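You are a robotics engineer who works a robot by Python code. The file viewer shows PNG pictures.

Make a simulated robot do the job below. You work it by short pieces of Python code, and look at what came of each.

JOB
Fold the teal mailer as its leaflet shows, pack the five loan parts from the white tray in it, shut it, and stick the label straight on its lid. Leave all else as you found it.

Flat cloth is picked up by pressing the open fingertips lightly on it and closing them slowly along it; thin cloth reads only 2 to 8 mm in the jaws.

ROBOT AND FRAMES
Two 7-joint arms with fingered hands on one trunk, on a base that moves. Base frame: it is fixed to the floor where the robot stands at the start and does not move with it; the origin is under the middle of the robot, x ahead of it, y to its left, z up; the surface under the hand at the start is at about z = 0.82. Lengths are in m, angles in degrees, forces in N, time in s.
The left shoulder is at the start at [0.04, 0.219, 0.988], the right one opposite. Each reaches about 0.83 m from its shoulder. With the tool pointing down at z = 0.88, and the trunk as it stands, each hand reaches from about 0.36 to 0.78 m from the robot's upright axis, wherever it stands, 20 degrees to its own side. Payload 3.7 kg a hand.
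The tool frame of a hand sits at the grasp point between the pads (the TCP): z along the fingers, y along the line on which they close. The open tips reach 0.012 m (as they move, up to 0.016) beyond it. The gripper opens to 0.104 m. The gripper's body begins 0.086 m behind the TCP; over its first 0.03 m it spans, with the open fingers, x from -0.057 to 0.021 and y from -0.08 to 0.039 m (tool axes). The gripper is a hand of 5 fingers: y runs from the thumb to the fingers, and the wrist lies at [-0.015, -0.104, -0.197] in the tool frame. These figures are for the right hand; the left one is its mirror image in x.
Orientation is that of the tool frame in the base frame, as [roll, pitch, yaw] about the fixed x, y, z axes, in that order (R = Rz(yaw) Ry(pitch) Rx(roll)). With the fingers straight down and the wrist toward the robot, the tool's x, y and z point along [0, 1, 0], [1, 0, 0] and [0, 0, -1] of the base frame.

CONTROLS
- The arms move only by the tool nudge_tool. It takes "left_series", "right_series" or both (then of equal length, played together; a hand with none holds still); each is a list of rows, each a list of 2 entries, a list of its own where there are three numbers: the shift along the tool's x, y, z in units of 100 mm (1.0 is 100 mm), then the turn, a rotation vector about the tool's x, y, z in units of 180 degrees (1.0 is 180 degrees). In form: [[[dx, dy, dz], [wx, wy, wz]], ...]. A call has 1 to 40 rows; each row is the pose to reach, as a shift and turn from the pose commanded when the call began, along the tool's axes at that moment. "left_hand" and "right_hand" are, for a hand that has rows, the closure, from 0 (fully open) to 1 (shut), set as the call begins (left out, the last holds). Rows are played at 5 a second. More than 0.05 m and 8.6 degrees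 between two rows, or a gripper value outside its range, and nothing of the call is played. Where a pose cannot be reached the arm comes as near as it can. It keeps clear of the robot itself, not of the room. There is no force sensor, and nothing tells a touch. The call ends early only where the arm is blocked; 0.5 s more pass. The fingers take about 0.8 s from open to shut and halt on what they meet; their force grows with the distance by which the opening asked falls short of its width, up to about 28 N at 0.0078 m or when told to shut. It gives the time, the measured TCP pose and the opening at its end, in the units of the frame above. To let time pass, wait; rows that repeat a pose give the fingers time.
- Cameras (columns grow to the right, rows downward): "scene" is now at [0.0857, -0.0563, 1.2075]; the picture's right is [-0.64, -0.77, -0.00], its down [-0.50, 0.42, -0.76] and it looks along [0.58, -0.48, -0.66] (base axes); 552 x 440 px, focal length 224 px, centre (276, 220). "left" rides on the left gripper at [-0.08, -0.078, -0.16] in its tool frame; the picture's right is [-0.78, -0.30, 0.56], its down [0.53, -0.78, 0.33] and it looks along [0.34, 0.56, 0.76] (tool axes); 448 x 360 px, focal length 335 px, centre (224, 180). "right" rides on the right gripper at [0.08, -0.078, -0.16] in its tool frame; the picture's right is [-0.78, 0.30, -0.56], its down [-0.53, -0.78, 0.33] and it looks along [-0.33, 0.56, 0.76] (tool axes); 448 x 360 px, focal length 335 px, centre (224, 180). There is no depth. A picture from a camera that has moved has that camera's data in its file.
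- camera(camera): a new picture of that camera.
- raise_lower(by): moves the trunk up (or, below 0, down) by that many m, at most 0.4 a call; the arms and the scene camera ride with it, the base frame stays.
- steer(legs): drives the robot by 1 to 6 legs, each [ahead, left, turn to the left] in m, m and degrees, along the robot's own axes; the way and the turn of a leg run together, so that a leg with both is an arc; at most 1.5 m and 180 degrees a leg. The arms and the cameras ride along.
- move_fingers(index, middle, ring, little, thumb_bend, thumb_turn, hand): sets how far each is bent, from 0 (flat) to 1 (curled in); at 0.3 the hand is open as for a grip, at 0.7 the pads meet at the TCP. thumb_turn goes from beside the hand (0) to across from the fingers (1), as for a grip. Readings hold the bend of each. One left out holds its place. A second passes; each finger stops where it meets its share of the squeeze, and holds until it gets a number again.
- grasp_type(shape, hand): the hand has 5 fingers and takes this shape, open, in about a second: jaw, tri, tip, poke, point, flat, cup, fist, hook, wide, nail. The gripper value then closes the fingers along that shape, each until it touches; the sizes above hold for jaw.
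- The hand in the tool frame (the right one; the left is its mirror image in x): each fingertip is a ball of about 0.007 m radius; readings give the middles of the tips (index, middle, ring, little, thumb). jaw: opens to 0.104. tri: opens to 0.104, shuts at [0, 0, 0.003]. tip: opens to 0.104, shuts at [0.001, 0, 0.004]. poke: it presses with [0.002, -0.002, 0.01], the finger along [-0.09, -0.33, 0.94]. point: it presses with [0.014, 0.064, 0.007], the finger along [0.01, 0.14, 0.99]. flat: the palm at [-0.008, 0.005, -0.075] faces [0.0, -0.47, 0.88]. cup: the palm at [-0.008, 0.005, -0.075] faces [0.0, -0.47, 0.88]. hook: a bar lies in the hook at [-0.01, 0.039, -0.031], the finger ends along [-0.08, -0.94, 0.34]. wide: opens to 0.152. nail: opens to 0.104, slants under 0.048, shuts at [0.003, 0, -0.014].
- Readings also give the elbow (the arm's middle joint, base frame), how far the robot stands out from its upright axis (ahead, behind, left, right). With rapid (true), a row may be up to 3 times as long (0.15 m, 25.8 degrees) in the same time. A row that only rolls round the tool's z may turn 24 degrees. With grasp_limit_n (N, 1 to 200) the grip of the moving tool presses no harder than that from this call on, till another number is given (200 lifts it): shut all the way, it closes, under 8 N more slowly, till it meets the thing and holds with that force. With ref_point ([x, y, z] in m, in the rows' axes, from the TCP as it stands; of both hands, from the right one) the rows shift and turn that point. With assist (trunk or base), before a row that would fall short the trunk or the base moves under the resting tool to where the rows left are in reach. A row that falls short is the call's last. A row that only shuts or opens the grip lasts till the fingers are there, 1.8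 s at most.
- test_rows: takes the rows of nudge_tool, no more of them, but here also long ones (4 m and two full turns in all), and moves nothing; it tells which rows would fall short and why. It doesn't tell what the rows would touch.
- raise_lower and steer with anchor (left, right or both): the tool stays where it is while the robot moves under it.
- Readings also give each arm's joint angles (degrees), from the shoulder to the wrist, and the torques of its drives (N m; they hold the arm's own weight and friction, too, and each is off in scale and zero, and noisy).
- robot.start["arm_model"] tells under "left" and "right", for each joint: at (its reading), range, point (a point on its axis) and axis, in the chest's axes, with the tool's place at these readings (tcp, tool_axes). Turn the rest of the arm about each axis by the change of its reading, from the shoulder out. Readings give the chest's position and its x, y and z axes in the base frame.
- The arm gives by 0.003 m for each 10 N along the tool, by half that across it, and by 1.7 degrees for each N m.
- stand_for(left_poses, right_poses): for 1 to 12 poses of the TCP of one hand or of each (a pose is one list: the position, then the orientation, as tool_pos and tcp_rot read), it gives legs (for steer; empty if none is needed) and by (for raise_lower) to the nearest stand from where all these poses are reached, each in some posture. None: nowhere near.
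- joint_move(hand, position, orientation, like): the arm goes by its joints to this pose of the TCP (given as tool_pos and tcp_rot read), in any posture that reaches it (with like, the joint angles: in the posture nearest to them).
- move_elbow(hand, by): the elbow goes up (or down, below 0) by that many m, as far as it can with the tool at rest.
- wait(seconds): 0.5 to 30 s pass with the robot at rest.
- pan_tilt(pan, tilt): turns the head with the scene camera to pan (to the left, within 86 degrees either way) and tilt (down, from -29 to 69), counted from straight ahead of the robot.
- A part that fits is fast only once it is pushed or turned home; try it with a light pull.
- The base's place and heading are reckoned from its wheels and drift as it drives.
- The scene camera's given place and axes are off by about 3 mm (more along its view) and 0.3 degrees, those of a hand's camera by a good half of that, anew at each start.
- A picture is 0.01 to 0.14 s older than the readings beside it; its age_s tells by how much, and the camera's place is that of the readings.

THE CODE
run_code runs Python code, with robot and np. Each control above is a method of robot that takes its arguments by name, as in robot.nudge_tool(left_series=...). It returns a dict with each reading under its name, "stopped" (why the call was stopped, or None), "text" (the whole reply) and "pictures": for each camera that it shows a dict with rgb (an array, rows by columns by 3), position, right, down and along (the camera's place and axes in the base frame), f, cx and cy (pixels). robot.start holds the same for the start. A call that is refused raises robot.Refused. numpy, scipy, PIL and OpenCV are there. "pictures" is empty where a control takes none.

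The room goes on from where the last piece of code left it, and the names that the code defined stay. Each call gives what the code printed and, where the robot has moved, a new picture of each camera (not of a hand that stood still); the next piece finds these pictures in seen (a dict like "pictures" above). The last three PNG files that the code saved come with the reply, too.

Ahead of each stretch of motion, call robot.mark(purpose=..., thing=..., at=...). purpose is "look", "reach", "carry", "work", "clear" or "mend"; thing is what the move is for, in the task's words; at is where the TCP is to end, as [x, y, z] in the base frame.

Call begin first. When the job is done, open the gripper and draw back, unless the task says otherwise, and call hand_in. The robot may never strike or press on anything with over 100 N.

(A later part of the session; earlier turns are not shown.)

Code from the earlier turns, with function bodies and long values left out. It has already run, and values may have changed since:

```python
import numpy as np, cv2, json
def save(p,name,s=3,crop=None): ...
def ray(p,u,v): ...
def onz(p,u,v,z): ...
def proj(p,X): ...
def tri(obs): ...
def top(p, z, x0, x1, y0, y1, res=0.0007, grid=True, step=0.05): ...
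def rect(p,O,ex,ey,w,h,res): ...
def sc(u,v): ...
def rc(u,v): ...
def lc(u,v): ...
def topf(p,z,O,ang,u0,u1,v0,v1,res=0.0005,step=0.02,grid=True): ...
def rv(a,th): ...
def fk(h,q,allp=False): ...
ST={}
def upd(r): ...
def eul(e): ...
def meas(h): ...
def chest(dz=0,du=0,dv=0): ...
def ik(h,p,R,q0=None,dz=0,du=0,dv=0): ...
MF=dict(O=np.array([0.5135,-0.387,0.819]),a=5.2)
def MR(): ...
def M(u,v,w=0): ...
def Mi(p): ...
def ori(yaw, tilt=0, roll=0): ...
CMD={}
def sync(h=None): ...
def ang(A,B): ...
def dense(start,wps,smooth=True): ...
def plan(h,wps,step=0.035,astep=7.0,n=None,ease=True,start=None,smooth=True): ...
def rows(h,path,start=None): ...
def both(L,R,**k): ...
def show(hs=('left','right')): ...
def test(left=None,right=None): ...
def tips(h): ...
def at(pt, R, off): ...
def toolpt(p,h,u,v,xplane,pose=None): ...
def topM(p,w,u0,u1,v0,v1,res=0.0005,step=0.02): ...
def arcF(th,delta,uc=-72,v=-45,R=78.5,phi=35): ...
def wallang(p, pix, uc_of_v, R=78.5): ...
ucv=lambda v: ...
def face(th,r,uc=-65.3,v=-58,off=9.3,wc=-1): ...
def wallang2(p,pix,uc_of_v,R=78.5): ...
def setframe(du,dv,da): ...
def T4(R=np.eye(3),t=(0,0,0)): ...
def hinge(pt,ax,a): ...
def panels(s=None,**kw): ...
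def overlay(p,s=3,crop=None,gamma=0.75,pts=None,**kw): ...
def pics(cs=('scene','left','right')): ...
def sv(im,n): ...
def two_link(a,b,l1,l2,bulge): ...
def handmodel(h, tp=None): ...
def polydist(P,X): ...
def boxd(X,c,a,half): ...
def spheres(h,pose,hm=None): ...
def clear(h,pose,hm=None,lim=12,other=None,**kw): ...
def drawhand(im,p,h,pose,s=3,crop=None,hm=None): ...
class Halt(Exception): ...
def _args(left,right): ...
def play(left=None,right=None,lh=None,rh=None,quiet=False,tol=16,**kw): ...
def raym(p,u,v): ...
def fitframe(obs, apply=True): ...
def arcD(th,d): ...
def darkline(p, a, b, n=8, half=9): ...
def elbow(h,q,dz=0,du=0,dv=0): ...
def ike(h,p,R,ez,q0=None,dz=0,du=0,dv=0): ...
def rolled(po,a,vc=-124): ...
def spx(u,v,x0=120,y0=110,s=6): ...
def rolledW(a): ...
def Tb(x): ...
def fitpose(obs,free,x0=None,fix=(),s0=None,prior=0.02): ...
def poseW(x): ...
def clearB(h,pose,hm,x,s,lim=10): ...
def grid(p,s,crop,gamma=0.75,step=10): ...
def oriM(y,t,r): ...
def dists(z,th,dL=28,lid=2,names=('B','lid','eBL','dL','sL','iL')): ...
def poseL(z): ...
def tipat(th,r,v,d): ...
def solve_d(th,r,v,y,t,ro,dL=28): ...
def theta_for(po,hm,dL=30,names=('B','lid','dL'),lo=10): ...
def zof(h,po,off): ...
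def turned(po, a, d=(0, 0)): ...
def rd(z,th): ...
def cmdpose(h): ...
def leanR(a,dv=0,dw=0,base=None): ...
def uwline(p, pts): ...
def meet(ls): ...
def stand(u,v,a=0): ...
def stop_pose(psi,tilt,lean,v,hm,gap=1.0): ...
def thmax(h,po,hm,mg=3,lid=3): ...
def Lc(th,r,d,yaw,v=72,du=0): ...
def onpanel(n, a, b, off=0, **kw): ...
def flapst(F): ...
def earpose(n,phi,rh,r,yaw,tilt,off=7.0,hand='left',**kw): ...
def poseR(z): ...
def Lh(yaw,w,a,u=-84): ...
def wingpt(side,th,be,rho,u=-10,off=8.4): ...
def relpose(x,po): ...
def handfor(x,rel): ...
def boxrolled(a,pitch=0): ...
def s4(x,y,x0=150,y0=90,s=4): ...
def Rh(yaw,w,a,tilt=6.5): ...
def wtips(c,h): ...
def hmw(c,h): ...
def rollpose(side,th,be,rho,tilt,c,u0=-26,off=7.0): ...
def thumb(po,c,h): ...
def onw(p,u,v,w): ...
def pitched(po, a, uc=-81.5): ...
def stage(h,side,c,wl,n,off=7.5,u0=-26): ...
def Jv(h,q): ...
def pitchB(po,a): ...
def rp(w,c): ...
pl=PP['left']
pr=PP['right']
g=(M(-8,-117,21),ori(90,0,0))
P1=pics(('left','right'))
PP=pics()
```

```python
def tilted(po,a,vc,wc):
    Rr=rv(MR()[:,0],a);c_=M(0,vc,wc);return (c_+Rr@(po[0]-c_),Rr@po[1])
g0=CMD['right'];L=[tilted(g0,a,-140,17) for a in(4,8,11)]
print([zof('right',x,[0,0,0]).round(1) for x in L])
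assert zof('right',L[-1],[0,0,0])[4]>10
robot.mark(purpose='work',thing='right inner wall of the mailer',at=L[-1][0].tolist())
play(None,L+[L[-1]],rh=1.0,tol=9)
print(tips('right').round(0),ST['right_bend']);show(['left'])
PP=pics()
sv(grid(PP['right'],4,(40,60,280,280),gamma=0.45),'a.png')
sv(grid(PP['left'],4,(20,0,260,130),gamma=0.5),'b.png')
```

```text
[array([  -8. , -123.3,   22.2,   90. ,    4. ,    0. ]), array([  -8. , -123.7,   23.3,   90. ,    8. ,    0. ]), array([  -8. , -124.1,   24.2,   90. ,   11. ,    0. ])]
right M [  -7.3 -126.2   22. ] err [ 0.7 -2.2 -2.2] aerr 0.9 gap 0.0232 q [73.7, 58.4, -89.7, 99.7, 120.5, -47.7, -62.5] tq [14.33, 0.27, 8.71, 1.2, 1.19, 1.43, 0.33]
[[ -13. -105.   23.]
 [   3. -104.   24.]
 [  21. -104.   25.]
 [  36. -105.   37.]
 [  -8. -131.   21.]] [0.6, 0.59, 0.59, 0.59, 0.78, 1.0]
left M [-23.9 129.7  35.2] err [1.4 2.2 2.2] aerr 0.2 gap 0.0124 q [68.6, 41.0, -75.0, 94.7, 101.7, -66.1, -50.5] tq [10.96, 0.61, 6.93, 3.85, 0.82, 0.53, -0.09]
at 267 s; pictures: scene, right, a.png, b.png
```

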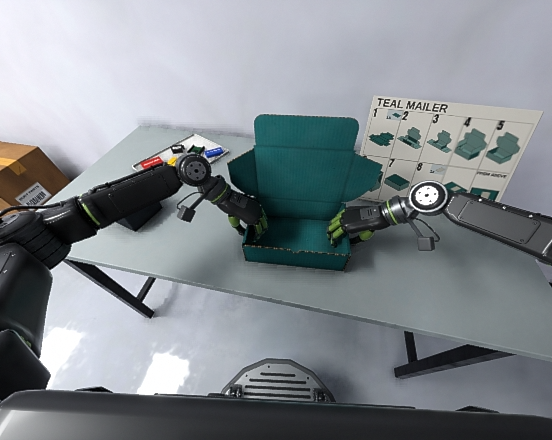

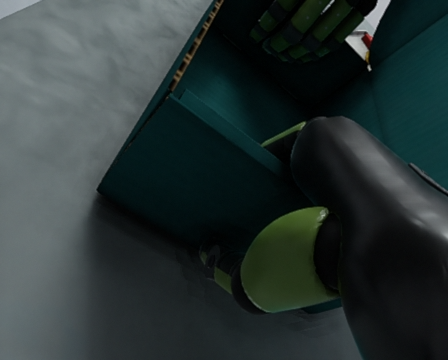

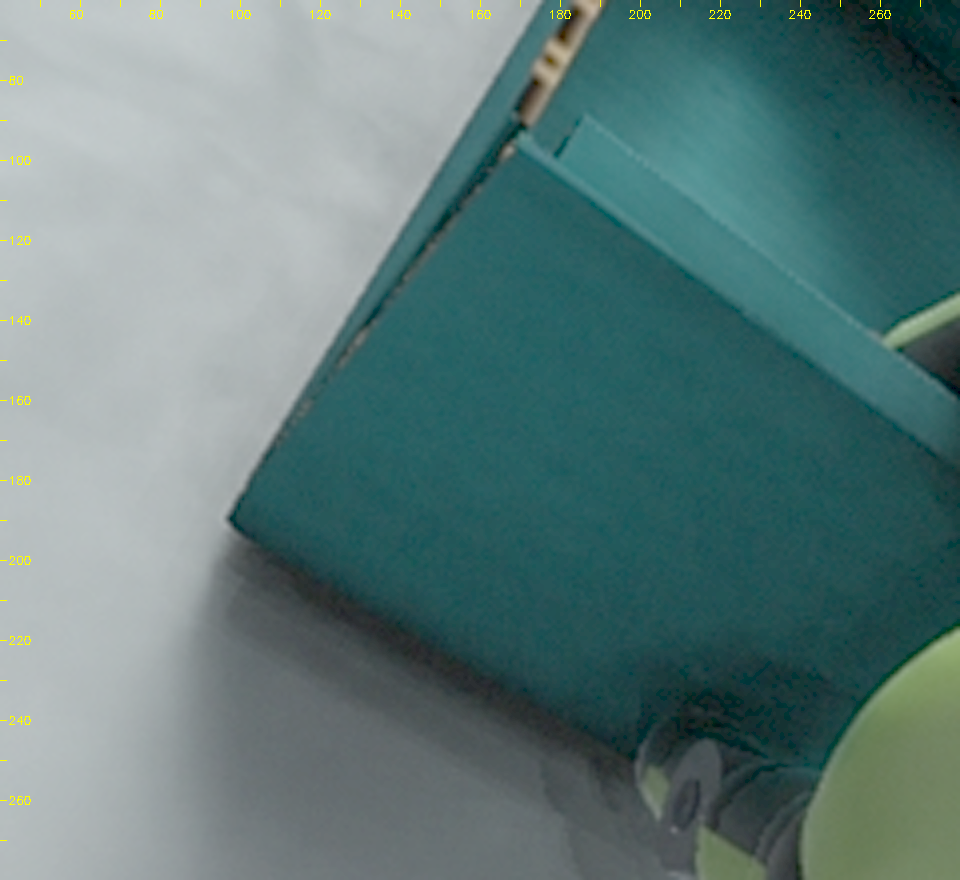

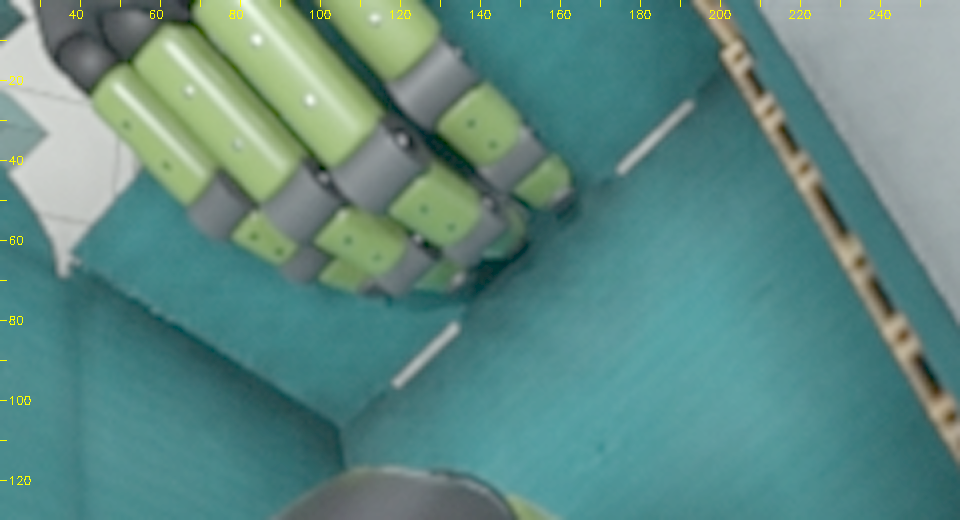

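```python
g0=CMD['right'];g1=tilted(g0,3,-131,21);g1=(g1[0]+MR()@np.array([0,-.005,-.003]),g1[1])
print(zof('right',g1,[0,0,0]).round(1))
play(None,plan('right',[g1],n=2)+[g1],rh=1.0,tol=9)
print(tips('right').round(0),ST['right_bend']);show(['left'])
PP=pics()
sv(grid(PP['right'],4,(40,60,280,280),gamma=0.45),'a.png')
sv(grid(PP['left'],6,(80,0,240,130),gamma=0.5),'b.png')
```

```text
[  -8.  -129.3   21.5   90.    14.     0. ]
right M [  -8.8 -129.1   20.4] err [-0.8  0.1 -1.1] aerr 1.7 gap 0.0221 q [71.1, 59.3, -87.8, 98.7, 124.1, -48.0, -67.3] tq [14.99, 3.39, 9.3, -0.55, 1.04, 1.58, 0.41]
[[ -14. -108.   23.]
 [   1. -107.   23.]
 [  20. -107.   25.]
 [  33. -108.   36.]
 [ -10. -134.   18.]] [0.6, 0.6, 0.59, 0.59, 0.77, 1.0]
left M [-23.5 126.1  35.4] err [ 1.9 -1.4  2.4] aerr 0.4 gap 0.0127 q [68.6, 40.7, -75.0, 94.7, 101.9, -66.1, -50.5] tq [10.66, 3.31, 6.15, 2.15, 0.13, -0.46, -0.09]
at 269 s; pictures: scene, right, a.png, b.png
```

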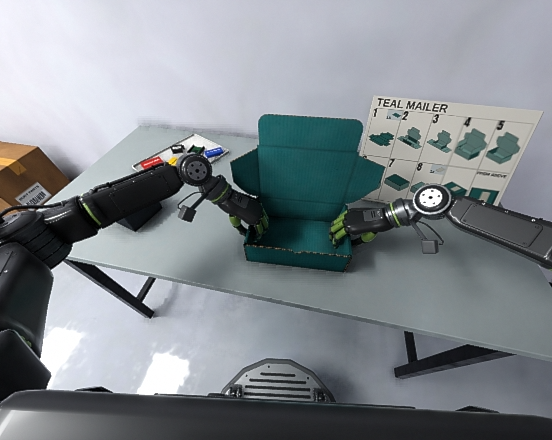

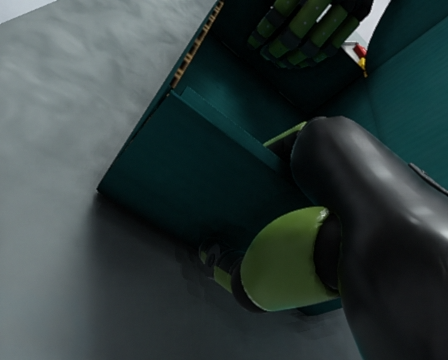

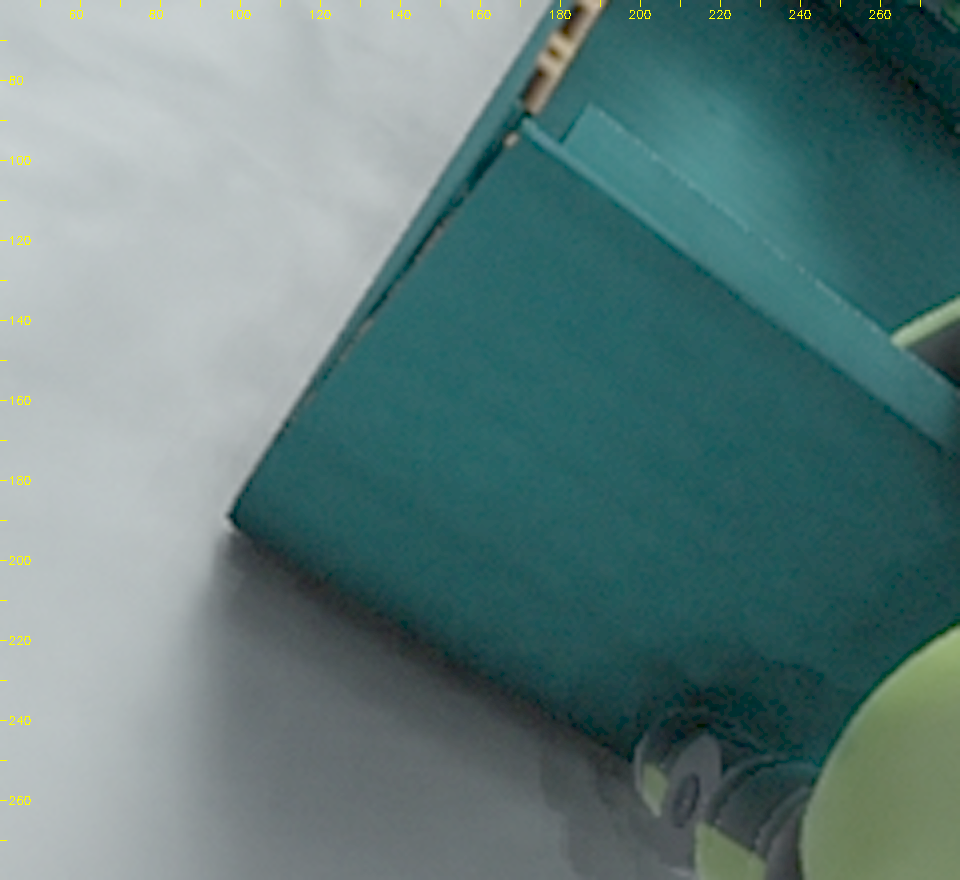

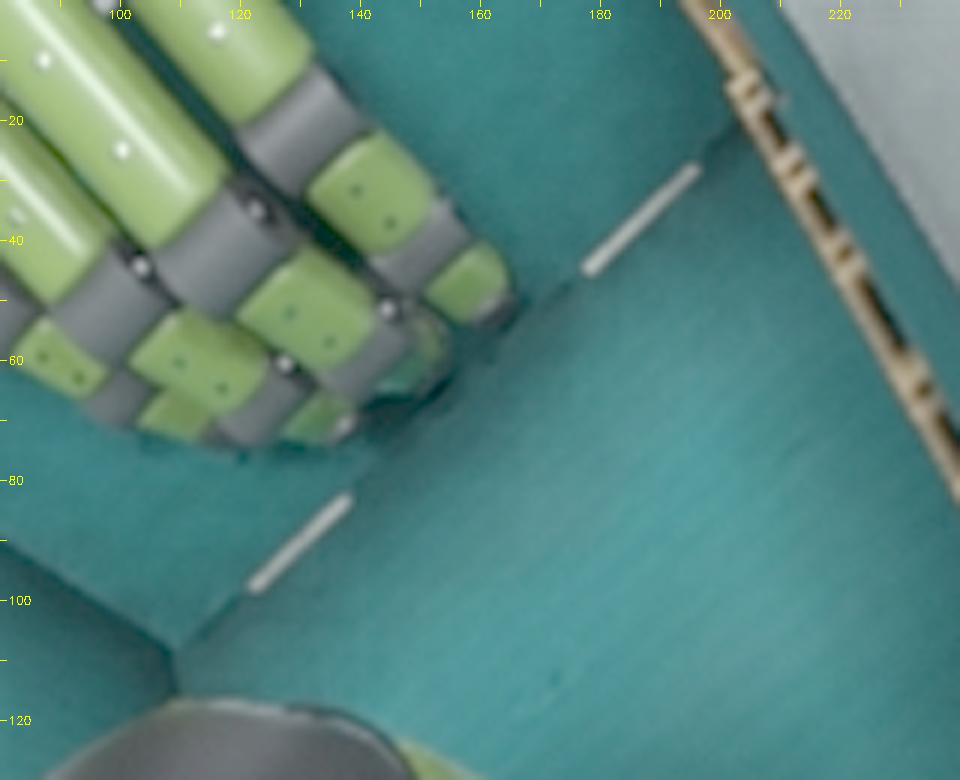

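```python
hm=handmodel('right',np.array(ST['right_fingertips']))
n,X,r_=spheres('right',meas('right'),hm);Xm=np.array([Mi(x) for x in X])
for a,b,c_ in zip(n,Xm,r_):
    if b[2]<125: print(a,b.round(0),round(float(c_),1))
sv(grid(PP['scene'],10,(310,195,400,280),gamma=0.55),'a.png')
sv(grid(PP['right'],5,(220,90,380,260),gamma=0.4),'c.png')
sv(grid(PP['left'],6,(0,0,160,130),gamma=0.6),'b.png')
```

```text
idx [ -15. -117.  107.] 10.0
idx [ -15. -115.  101.] 9.9
idx [ -15. -112.   95.] 9.7
idx [ -15. -110.   88.] 9.6
idx [ -15. -108.   82.] 9.4
idx [ -15. -106.   76.] 9.3
idx [ -15. -103.   69.] 9.1
idx [ -14. -101.   63.] 9.0
idx [ -14. -101.   63.] 9.0
idx [ -14. -101.   55.] 8.5
idx [ -14. -102.   47.] 8.0
idx [ -14. -102.   39.] 7.5
idx [ -14. -102.   39.] 7.5
idx [ -14. -105.   31.] 7.0
idx [ -14. -108.   23.] 6.5
palm [ -15. -117.  107.] 13.0
palm [ -14. -123.  110.] 13.7
palm [ -13. -128.  112.] 14.4
palm [ -12. -134.  115.] 15.1
palm [ -12. -140.  118.] 15.8
palm [ -11. -146.  120.] 16.5
palm [ -10. -152.  123.] 17.2
mid [   2. -114.  108.] 10.0
mid [   2. -111.  102.] 9.9
mid [   2. -108.   97.] 9.8
mid [   2. -106.   91.] 9.6
mid [   2. -103.   85.] 9.5
mid [   2. -100.   80.] 9.4
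mid [  2. -98.  74.] 9.2
mid [  1. -95.  69.] 9.1
mid [  1. -93.  63.] 9.0
mid [  1. -93.  63.] 9.0
mid [  1. -93.  57.] 8.6
mid [  1. -94.  51.] 8.2
mid [  1. -95.  44.] 7.9
mid [  1. -96.  38.] 7.5
mid [  1. -96.  38.] 7.5
mid [   1. -100.   33.] 7.2
mid [   1. -104.   28.] 6.8
mid [   1. -107.   23.] 6.5
palm [   2. -114.  108.] 13.0
palm [   2. -119.  110.] 13.6
palm [   3. -125.  113.] 14.3
palm [   3. -130.  115.] 14.9
palm [   3. -136.  117.] 15.6
palm [   3. -142.  120.] 16.2
palm [   3. -147.  122.] 16.9
palm [   4. -153.  125.] 17.5
ring [  19. -118.  110.] 10.0
ring [  19. -116.  103.] 9.9
ring [  19. -113.   97.] 9.7
ring [  19. -111.   91.] 9.6
ring [  19. -109.   84.] 9.4
ring [  19. -107.   78.] 9.3
ring [  19. -104.   72.] 9.1
ring [  19. -102.   66.] 9.0
ring [  19. -102.   66.] 9.0
ring [  19. -102.   60.] 8.6
ring [  19. -102.   53.] 8.2
ring [  19. -102.   47.] 7.9
ring [  19. -102.   41.] 7.5
ring [  19. -102.   41.] 7.5
ring [  20. -105.   33.] 7.0
ring [  20. -107.   25.] 6.5
palm [  19. -118.  110.] 13.0
palm [  19. -124.  112.] 13.7
palm [  19. -129.  115.] 14.4
palm [  18. -135.  117.] 15.1
palm [  18. -141.  120.] 15.8
palm [  18. -146.  122.] 16.5
palm [  17. -152.  124.] 17.2
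lit [  34. -127.  113.] 10.0
lit [  34. -125.  106.] 9.8
lit [  34. -123.   99.] 9.7
lit [  34. -122.   93.] 9.5
lit [  34. -120.   86.] 9.3
lit [  34. -118.   79.] 9.2
lit [  34. -117.   72.] 9.0
lit [  34. -117.   72.] 9.0
lit [  34. -115.   65.] 8.5
lit [  33. -113.   58.] 8.0
lit [  33. -112.   52.] 7.5
lit [  33. -112.   52.] 7.5
lit [  33. -110.   44.] 7.0
lit [  33. -108.   36.] 6.5
palm [  34. -127.  113.] 13.0
palm [  34. -133.  115.] 13.8
palm [  33. -138.  118.] 14.6
palm [  32. -144.  121.] 15.5
palm [  31. -150.  123.] 16.3
th [ -13. -183.  113.] 19.0
th [ -13. -181.  107.] 18.2
th [ -13. -178.  100.] 17.3
th [ -13. -176.   94.] 16.5
th [ -13. -174.   88.] 15.7
th [ -13. -172.   81.] 14.8
th [ -13. -170.   75.] 14.0
th [ -13. -170.   75.] 11.0
th [ -13. -167.   69.] 10.8
th [ -13. -165.   63.] 10.7
th [ -13. -163.   56.] 10.5
th [ -14. -161.   50.] 10.3
th [ -14. -159.   44.] 10.2
th [ -14. -157.   37.] 10.0
th [ -14. -157.   37.] 9.0
th [ -13. -152.   34.] 8.8
th [ -12. -148.   30.] 8.5
th [ -11. -143.   26.] 8.3
th [ -10. -138.   22.] 8.0
th [ -10. -134.   18.] 7.8
at 269 s; pictures: a.png, c.png, b.png
```

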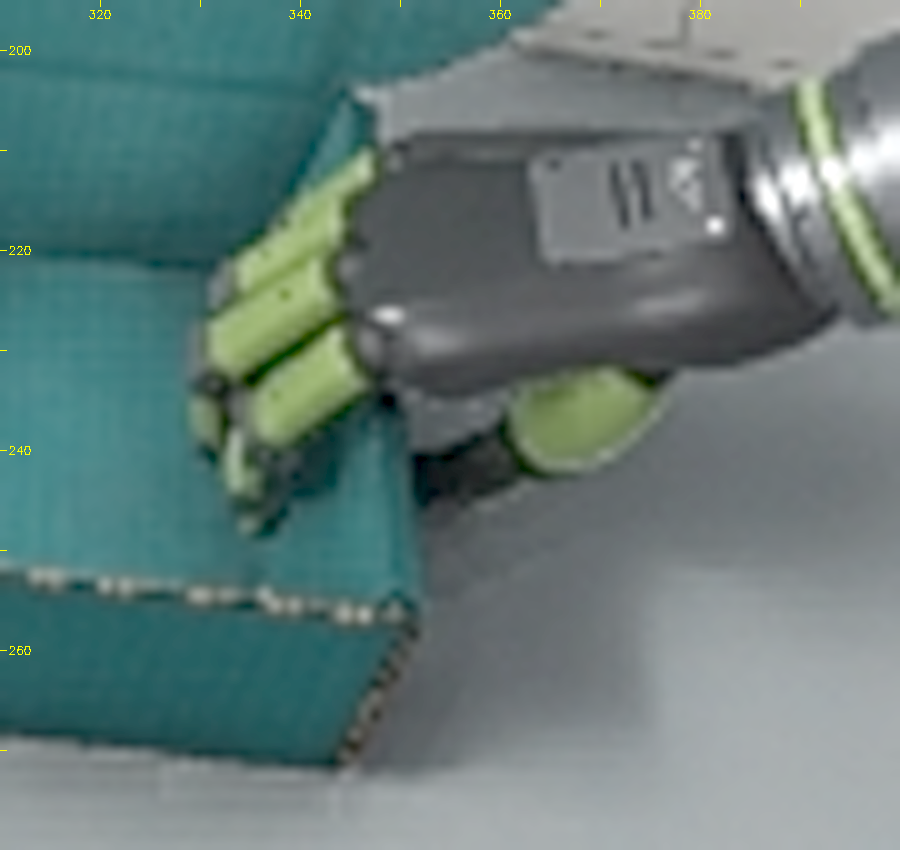

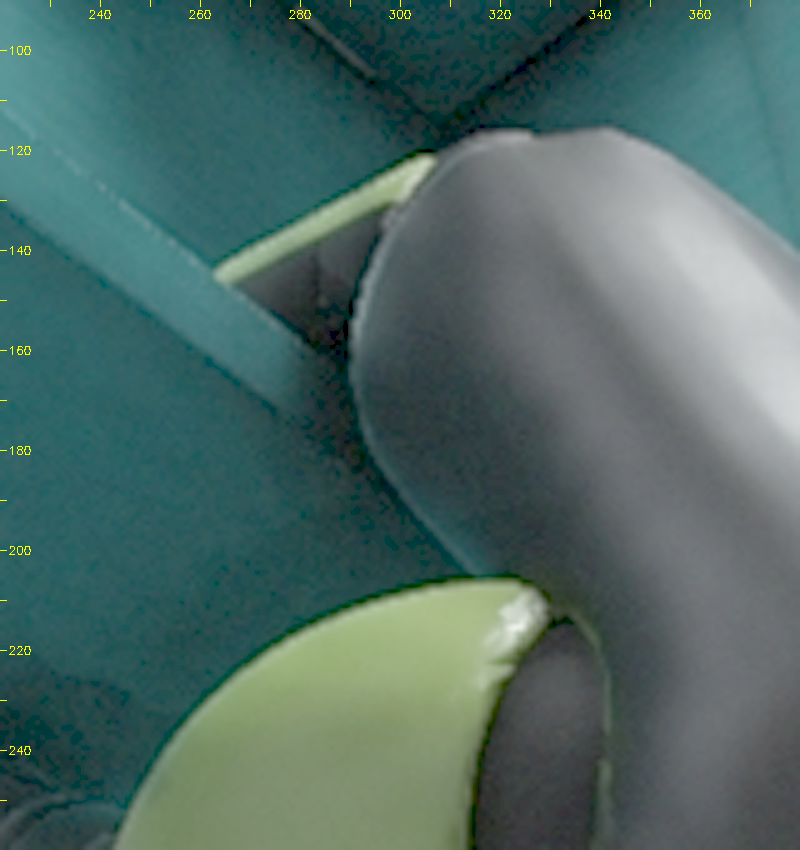

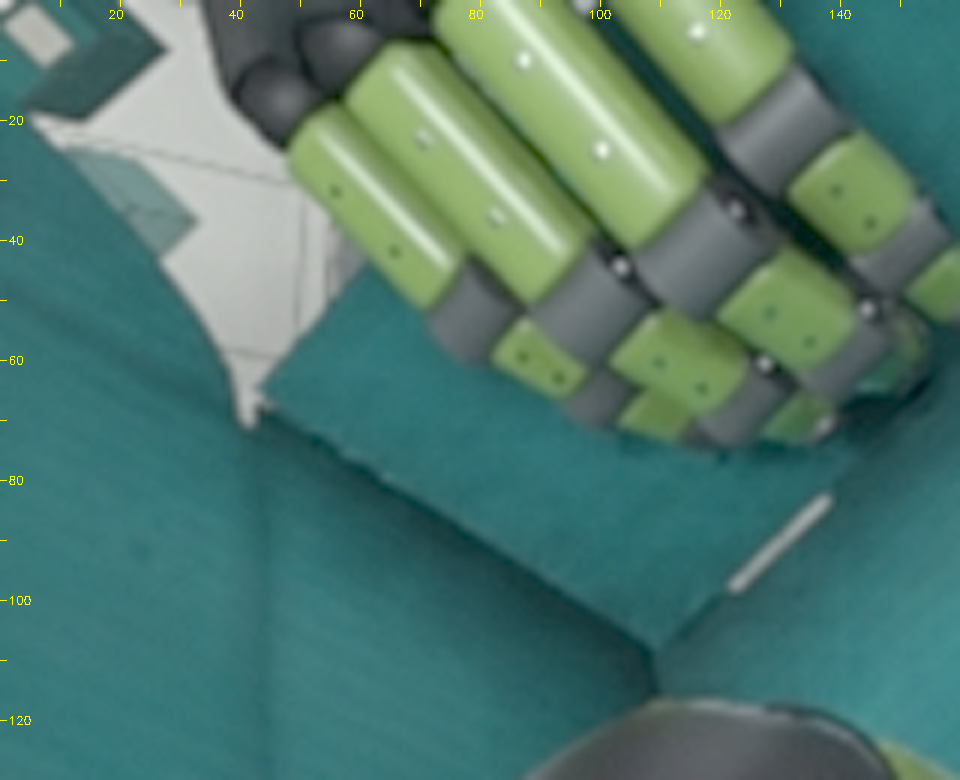

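```python
g=(M(-8,-123,28),ori(90,-2,0))
robot.mark(purpose='mend',thing='right inner wall of the mailer',at=g[0].tolist())
play(None,[(M(-8,-126,22),ori(90,12,0))]+plan('right',[g],n=2,start=(M(-8,-126,22),ori(90,12,0))),rh=.82,tol=9)
print(tips('right').round(0),ST['right_bend'])
P1=pics(('left',))
L=[g,g]+[tilted(g,a,-134,26) for a in(2,4,6,7,7)]
robot.mark(purpose='work',thing='right inner wall of the mailer',at=L[-1][0].tolist())
play(None,L,rh=1.0,tol=9)
print(tips('right').round(0),ST['right_bend']);show(['left'])
PP=pics()
sv(np.vstack([grid(P1['left'],5,(80,0,240,120),gamma=0.5),grid(PP['left'],5,(80,0,240,120),gamma=0.5)]),'b.png')
```

```text
right M [  -7.5 -122.9   28.3] err [0.5 0.1 0.3] aerr 0.1 gap 0.0228 q [82.7, 53.9, -96.4, 102.3, 107.6, -51.6, -45.5] tq [13.13, 0.72, 7.58, 0.8, 0.49, 0.66, 0.0]
[[ -12. -104.   23.]
 [   4. -103.   24.]
 [  21. -102.   27.]
 [  35.  -99.   39.]
 [  -8. -133.   28.]] [0.61, 0.61, 0.59, 0.6, 0.65, 1.0]
right M [  -7.8 -123.7   29.6] err [ 0.2 -0.4  0.3] aerr 0.2 gap 0.0153 q [78.3, 56.9, -92.8, 101.5, 114.4, -49.0, -54.0] tq [13.43, -0.2, 8.34, 0.9, 0.9, 1.27, 0.12]
[[ -14. -111.   28.]
 [   4. -109.   27.]
 [  20. -110.   31.]
 [  35. -108.   43.]
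 [  -9. -128.   29.]] [0.67, 0.65, 0.64, 0.64, 0.67, 1.0]
left M [-23.2 128.8  34.7] err [2.1 1.3 1.7] aerr 0.2 gap 0.0119 q [68.4, 41.0, -75.0, 94.6, 101.7, -66.1, -50.6] tq [11.12, 0.4, 7.18, 3.27, 0.8, 0.77, -0.11]
at 272 s; pictures: scene, right, left, b.png
```

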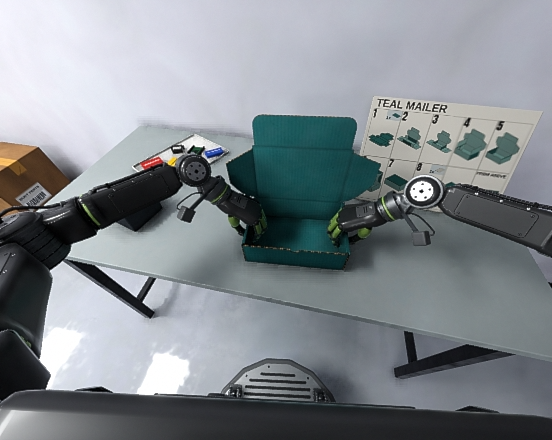

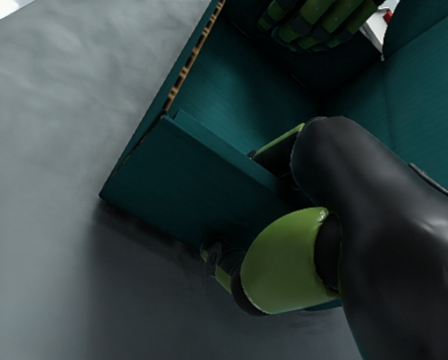

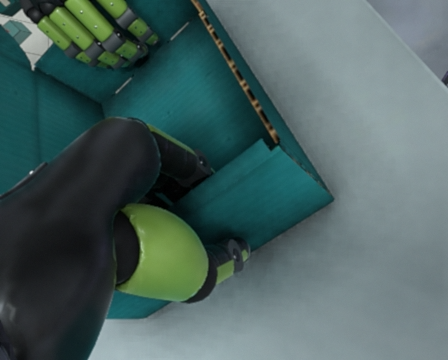

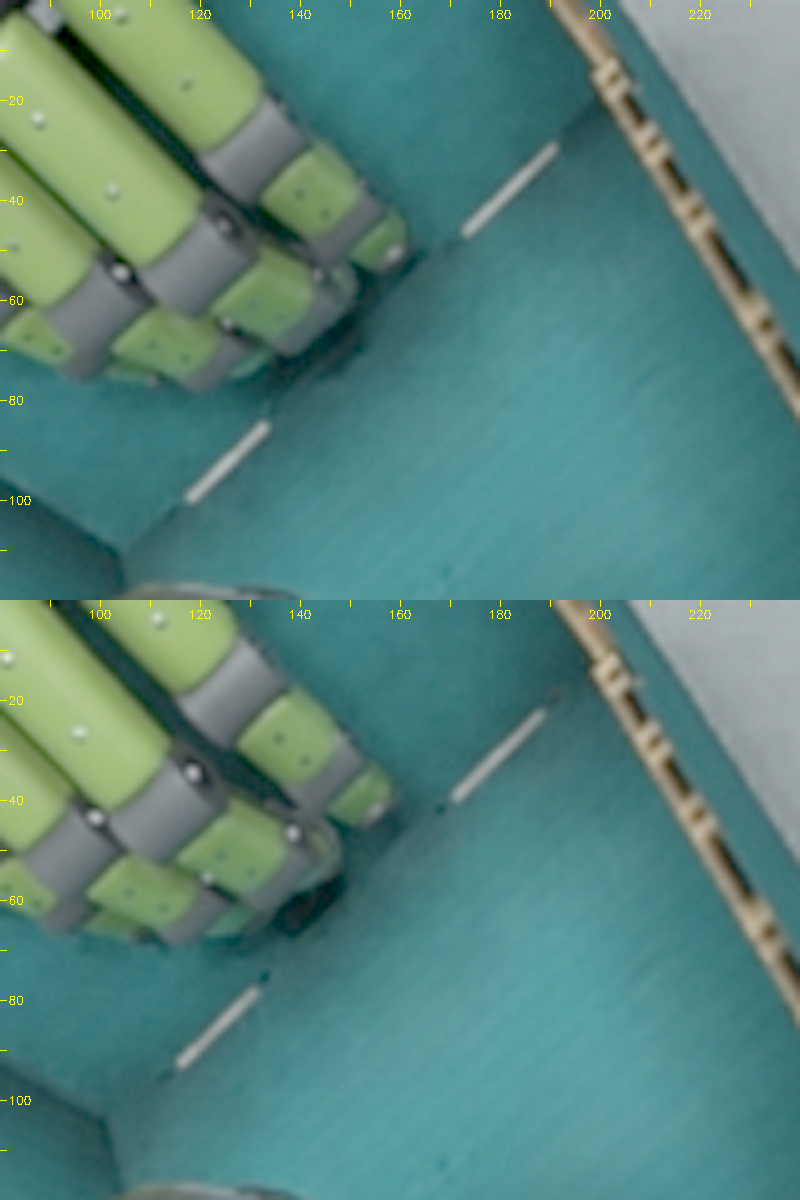

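```python
g=tilted(CMD['right'],-4,-128,28);g=(g[0]+MR()@np.array([0,-.001,-.003]),g[1])
play(None,plan('right',[g],n=2),tol=9)
P1=pics(('left','right'))
robot.mark(purpose='clear',thing='side walls of the mailer',at=(g[0]+[0,0,.004]).tolist())
gl=(M(-24.5,123,37),CMD['left'][1]);gr=(M(-8,-120,31),ori(90,1,0))
play([CMD['left'],gl],[g,gr],lh=.72,rh=.72,grasp_limit_n=200)
print(tips('left').round(0));print(tips('right').round(0))
PP=pics()
sv(np.vstack([grid(P1['left'],5,(80,0,240,120),gamma=0.5),grid(PP['left'],5,(80,0,240,120),gamma=0.5)]),'b.png')
sv(np.vstack([grid(P1['right'],4,(190,0,410,130),gamma=0.4),grid(PP['right'],4,(190,0,410,130),gamma=0.4)]),'c.png')
sv(overlay(PP['scene'],6,(230,100,410,290)),'a.png')
```

```text
right M [  -8.  -125.7   24.4] err [-0.  -1.5 -1.6] aerr 0.4 gap 0.0153 q [80.1, 55.4, -94.5, 101.8, 110.3, -50.3, -49.8] tq [13.76, 0.17, 7.65, 0.92, 0.5, 1.03, 0.17]
left M [-24.  123.7  37.4] err [0.5 0.7 0.4] aerr 0.3 gap 0.0409 q [68.8, 40.4, -75.0, 94.9, 101.5, -66.1, -49.6] tq [12.41, 1.77, 7.8, 3.2, 0.5, 0.43, -0.13]
right M [  -8.  -120.5   30.3] err [ 0.  -0.5 -0.7] aerr 0.4 gap 0.0433 q [80.7, 55.1, -94.3, 102.6, 109.7, -50.1, -47.9] tq [13.43, 0.35, 7.29, 0.63, 0.34, 0.7, 0.05]
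[[-29.  95.  34.]
 [-14.  96.  33.]
 [  4.  95.  38.]
 [ 18.  93.  49.]
 [-24. 152.  33.]]
[[ -14.  -92.   27.]
 [   3.  -92.   27.]
 [  20.  -92.   31.]
 [  34.  -90.   43.]
 [  -8. -150.   28.]]
at 274 s; pictures: scene, right, left, b.png, c.png, a.png
```

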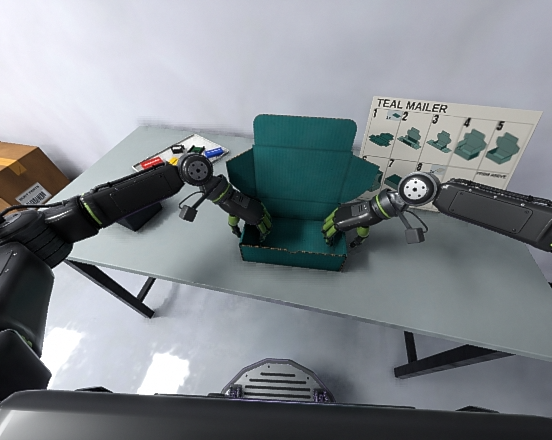

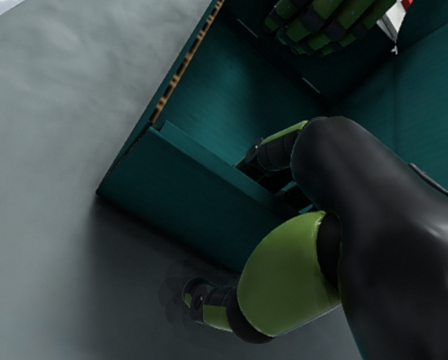

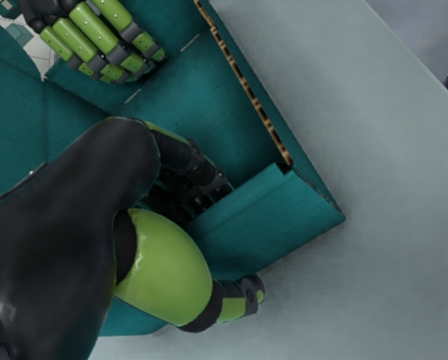

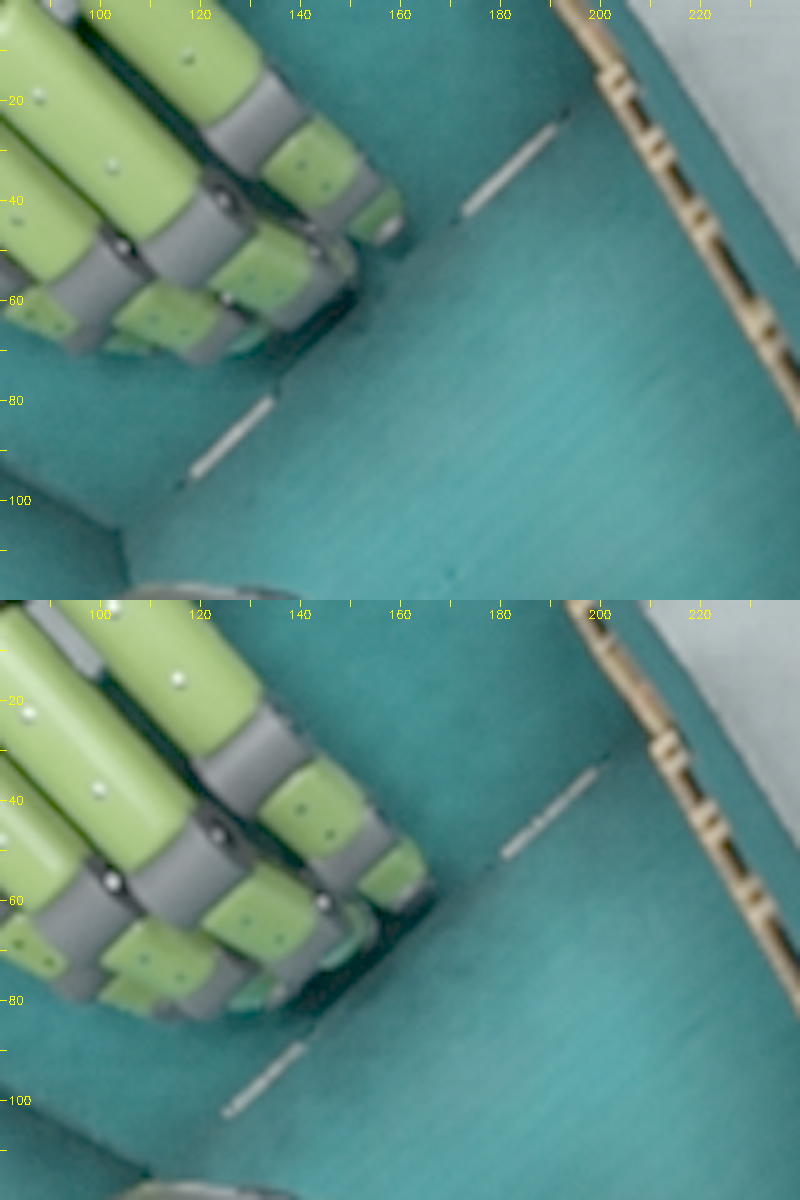

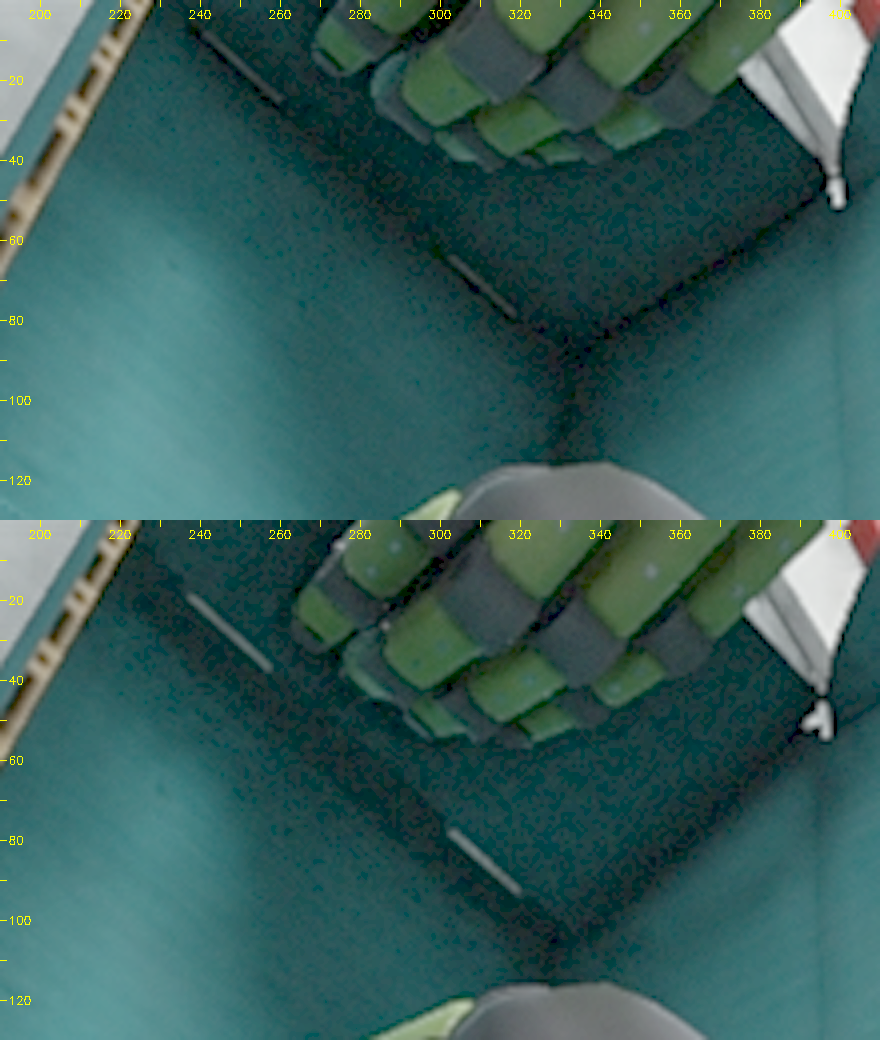

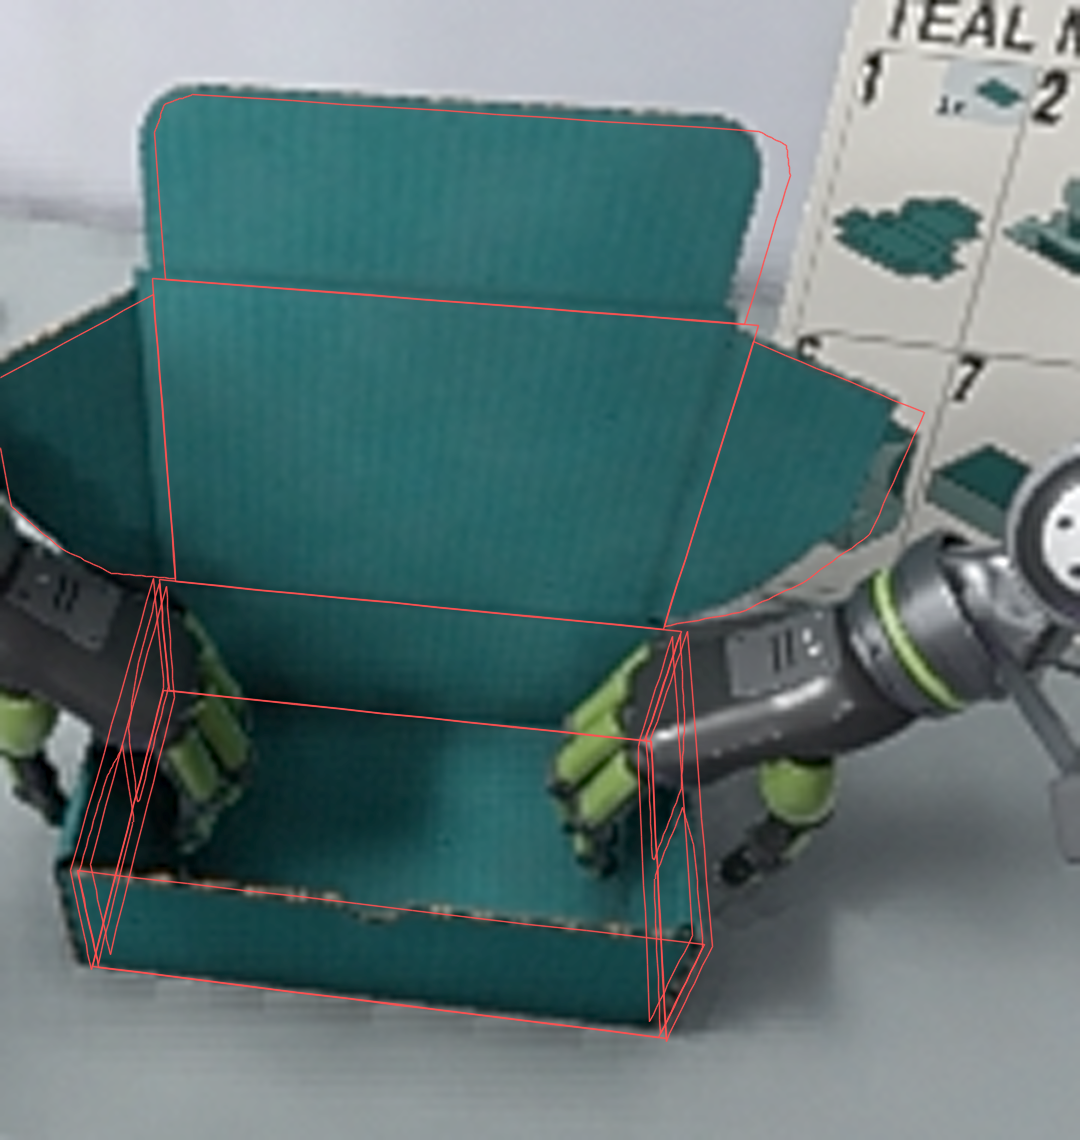

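```python
pl=PP['left'];pr=PP['right'];ps=PP['scene']
sv(grid(pl,4,(90,130,370,350),gamma=0.6),'b.png')
sv(np.hstack([grid(P1['right'],14,(290,50,330,95),gamma=0.45,step=5),grid(pr,14,(290,62,330,107),gamma=0.45,step=5)]),'c.png')
sv(np.hstack([grid(P1['left'],14,(108,68,148,113),gamma=0.6,step=5),grid(pl,14,(113,75,153,120),gamma=0.6,step=5)]),'a.png')
```

```text
at 274 s; pictures: b.png, c.png, a.png
```

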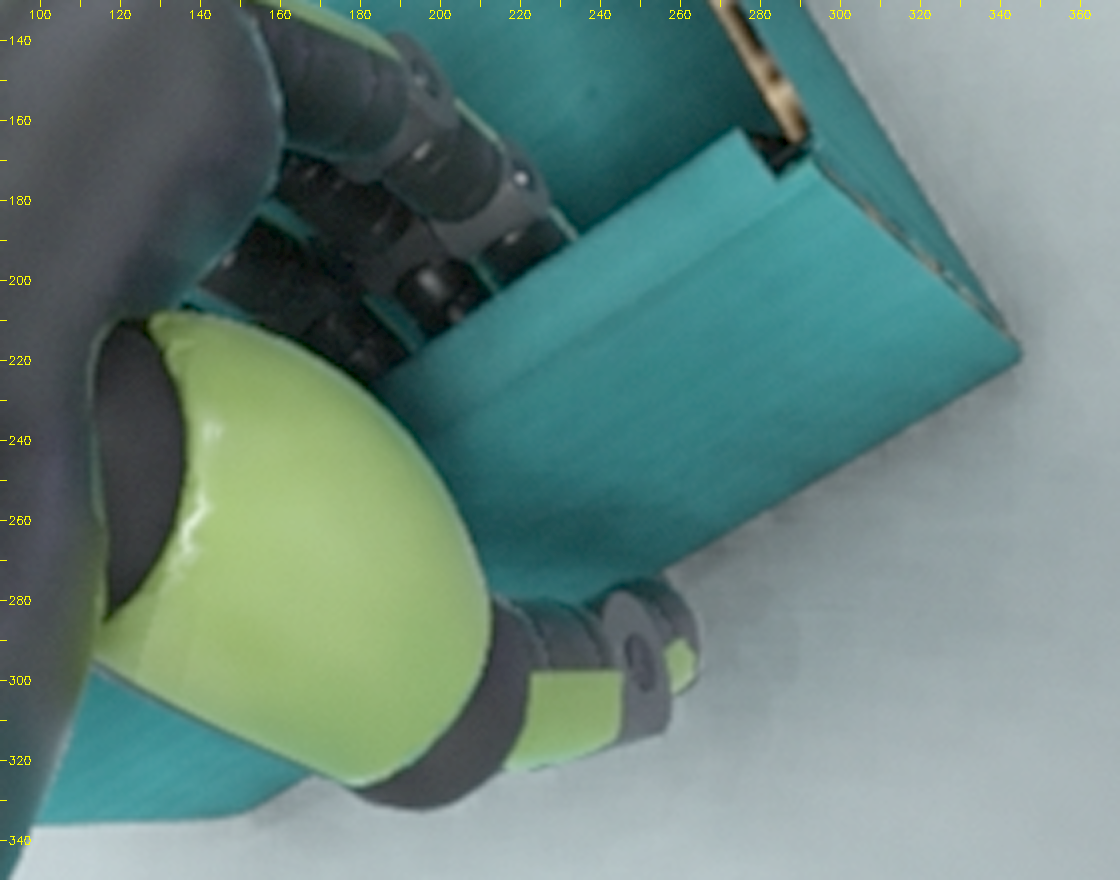

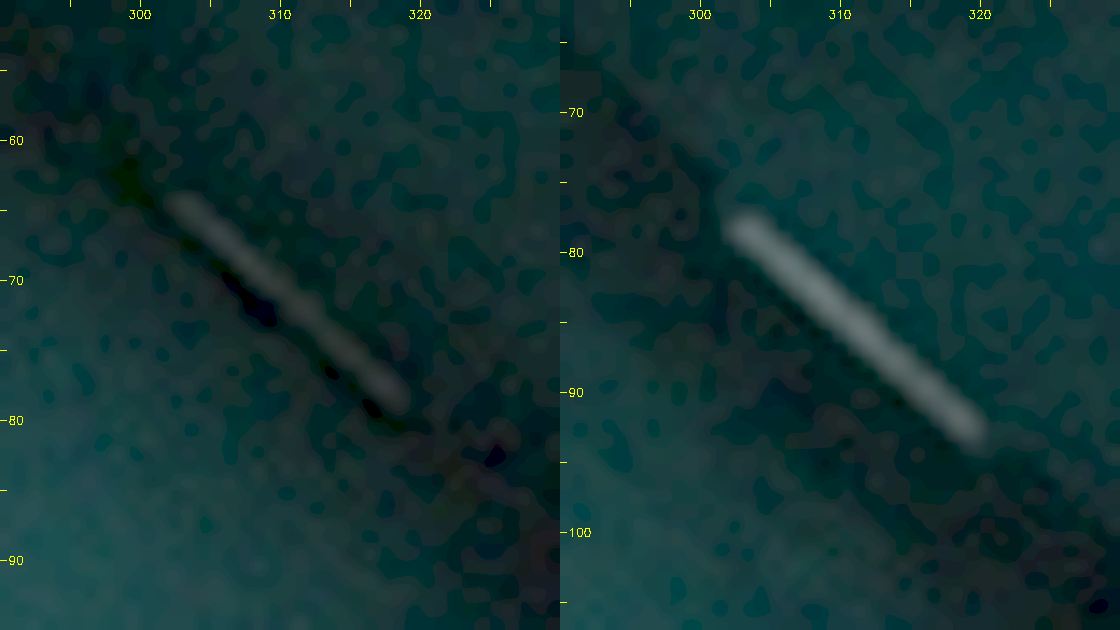

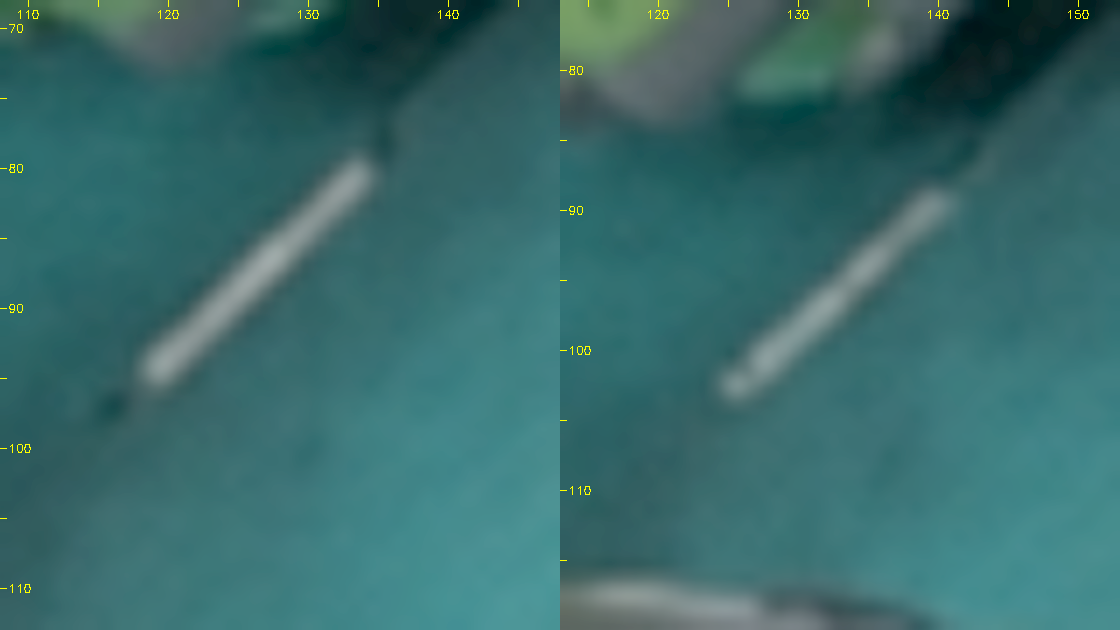

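```python
a_=onw(pl,345,218.5,0.5);b_=onw(pl,149,333,0.5);print(a_.round(1),b_.round(1))
da=np.degrees(np.arctan2(b_[1]-a_[1],b_[0]-a_[0]))+0.25;mid=(a_+b_)/2;print(da,mid)
setframe(mid[0]+0.25+124*np.sin(np.radians(da)),mid[1]-124.3,da);print(MF)
print('tabs R',[onw(pl,u,v,3.8).round(1) for u,v in[(180.5,51),(199,34),(125.5,102.7),(140.5,89.3)]])
g=(M(-22,120.5,34),ori(-90,2,0))
print(Mi(CMD['left'][0]))
robot.mark(purpose='mend',thing='left inner wall of the mailer',at=g[0].tolist())
play(plan('left',[g],n=3)+[g,g],lh=1.0,grasp_limit_n=200,tol=9)
print(tips('left').round(0),ST['left_bend'])
P1=pics(('left','right'))
T=tips('left');assert T[4,1]-T[:2,1].mean()<24
L=[tilted(g,a,131,33) for a in(4,8,11,11,11)];L=[(p-[0,0,.002],R) for p,R in L]
print(zof('left',L[-1],[0,0,0]).round(1),clear('left',L[-1],None,lim=3));assert zof('left',L[-1],[0,0,0])[4]<-5
play(L,tol=9)
print(tips('left').round(0),ST['left_bend'])
PP=pics()
sv(np.vstack([grid(P1['right'],4,(190,0,410,130),gamma=0.4),grid(PP['right'],4,(190,0,410,130),gamma=0.4)]),'c.png')
sv(np.hstack([grid(P1['left'],5,(230,110,360,240),gamma=0.6),grid(PP['left'],5,(230,110,360,240),gamma=0.6)]),'b.png')
```

```text
[-81.8 130.5   0.5] [ 83.4 133.3   0.5]
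1.249383813417916 [  0.82145022 131.90138823   0.5       ]
{'O': array([ 0.43796643, -0.46848454,  0.82      ]), 'a': np.float64(1.647532799527232)}
tabs R [array([ -33. , -115.1,    3.8]), array([ -58.5, -114.6,    3.8]), array([  51.4, -114.9,    3.8]), array([  27.4, -114. ,    3.8])]
[-25.75227394 115.9876925   37.        ]
left M [-21.2 121.1  34.4] err [0.8 0.6 0.4] aerr 0.3 gap 0.0192 q [67.6, 41.4, -74.1, 94.2, 102.3, -64.7, -50.6] tq [12.09, 1.78, 7.78, 2.97, 0.54, 0.47, -0.11]
[[-27. 107.  33.]
 [-10. 108.  33.]
 [  5. 106.  36.]
 [ 21. 105.  47.]
 [-22. 126.  36.]] [0.67, 0.66, 0.65, 0.64, 0.65, 1.0]
[-22.  120.5  30.  -90.   -9.    0. ] th-eFL -5, th-sL -8, idx-iL 2, mid-iL 2, th-iL -1
left M [-22.1 121.7  31.8] err [-0.1  1.2  1.8] aerr 0.5 gap 0.0112 q [72.3, 37.4, -78.6, 95.0, 94.3, -69.6, -42.1] tq [11.63, 2.38, 7.2, 2.09, 0.04, 0.41, -0.19]
[[-22. 110.  27.]
 [-11. 110.  28.]
 [  5. 109.  31.]
 [ 20. 109.  43.]
 [-21. 128.  32.]] [0.68, 0.68, 0.67, 0.7, 0.68, 1.0]
at 277 s; pictures: scene, left, c.png, b.png
```

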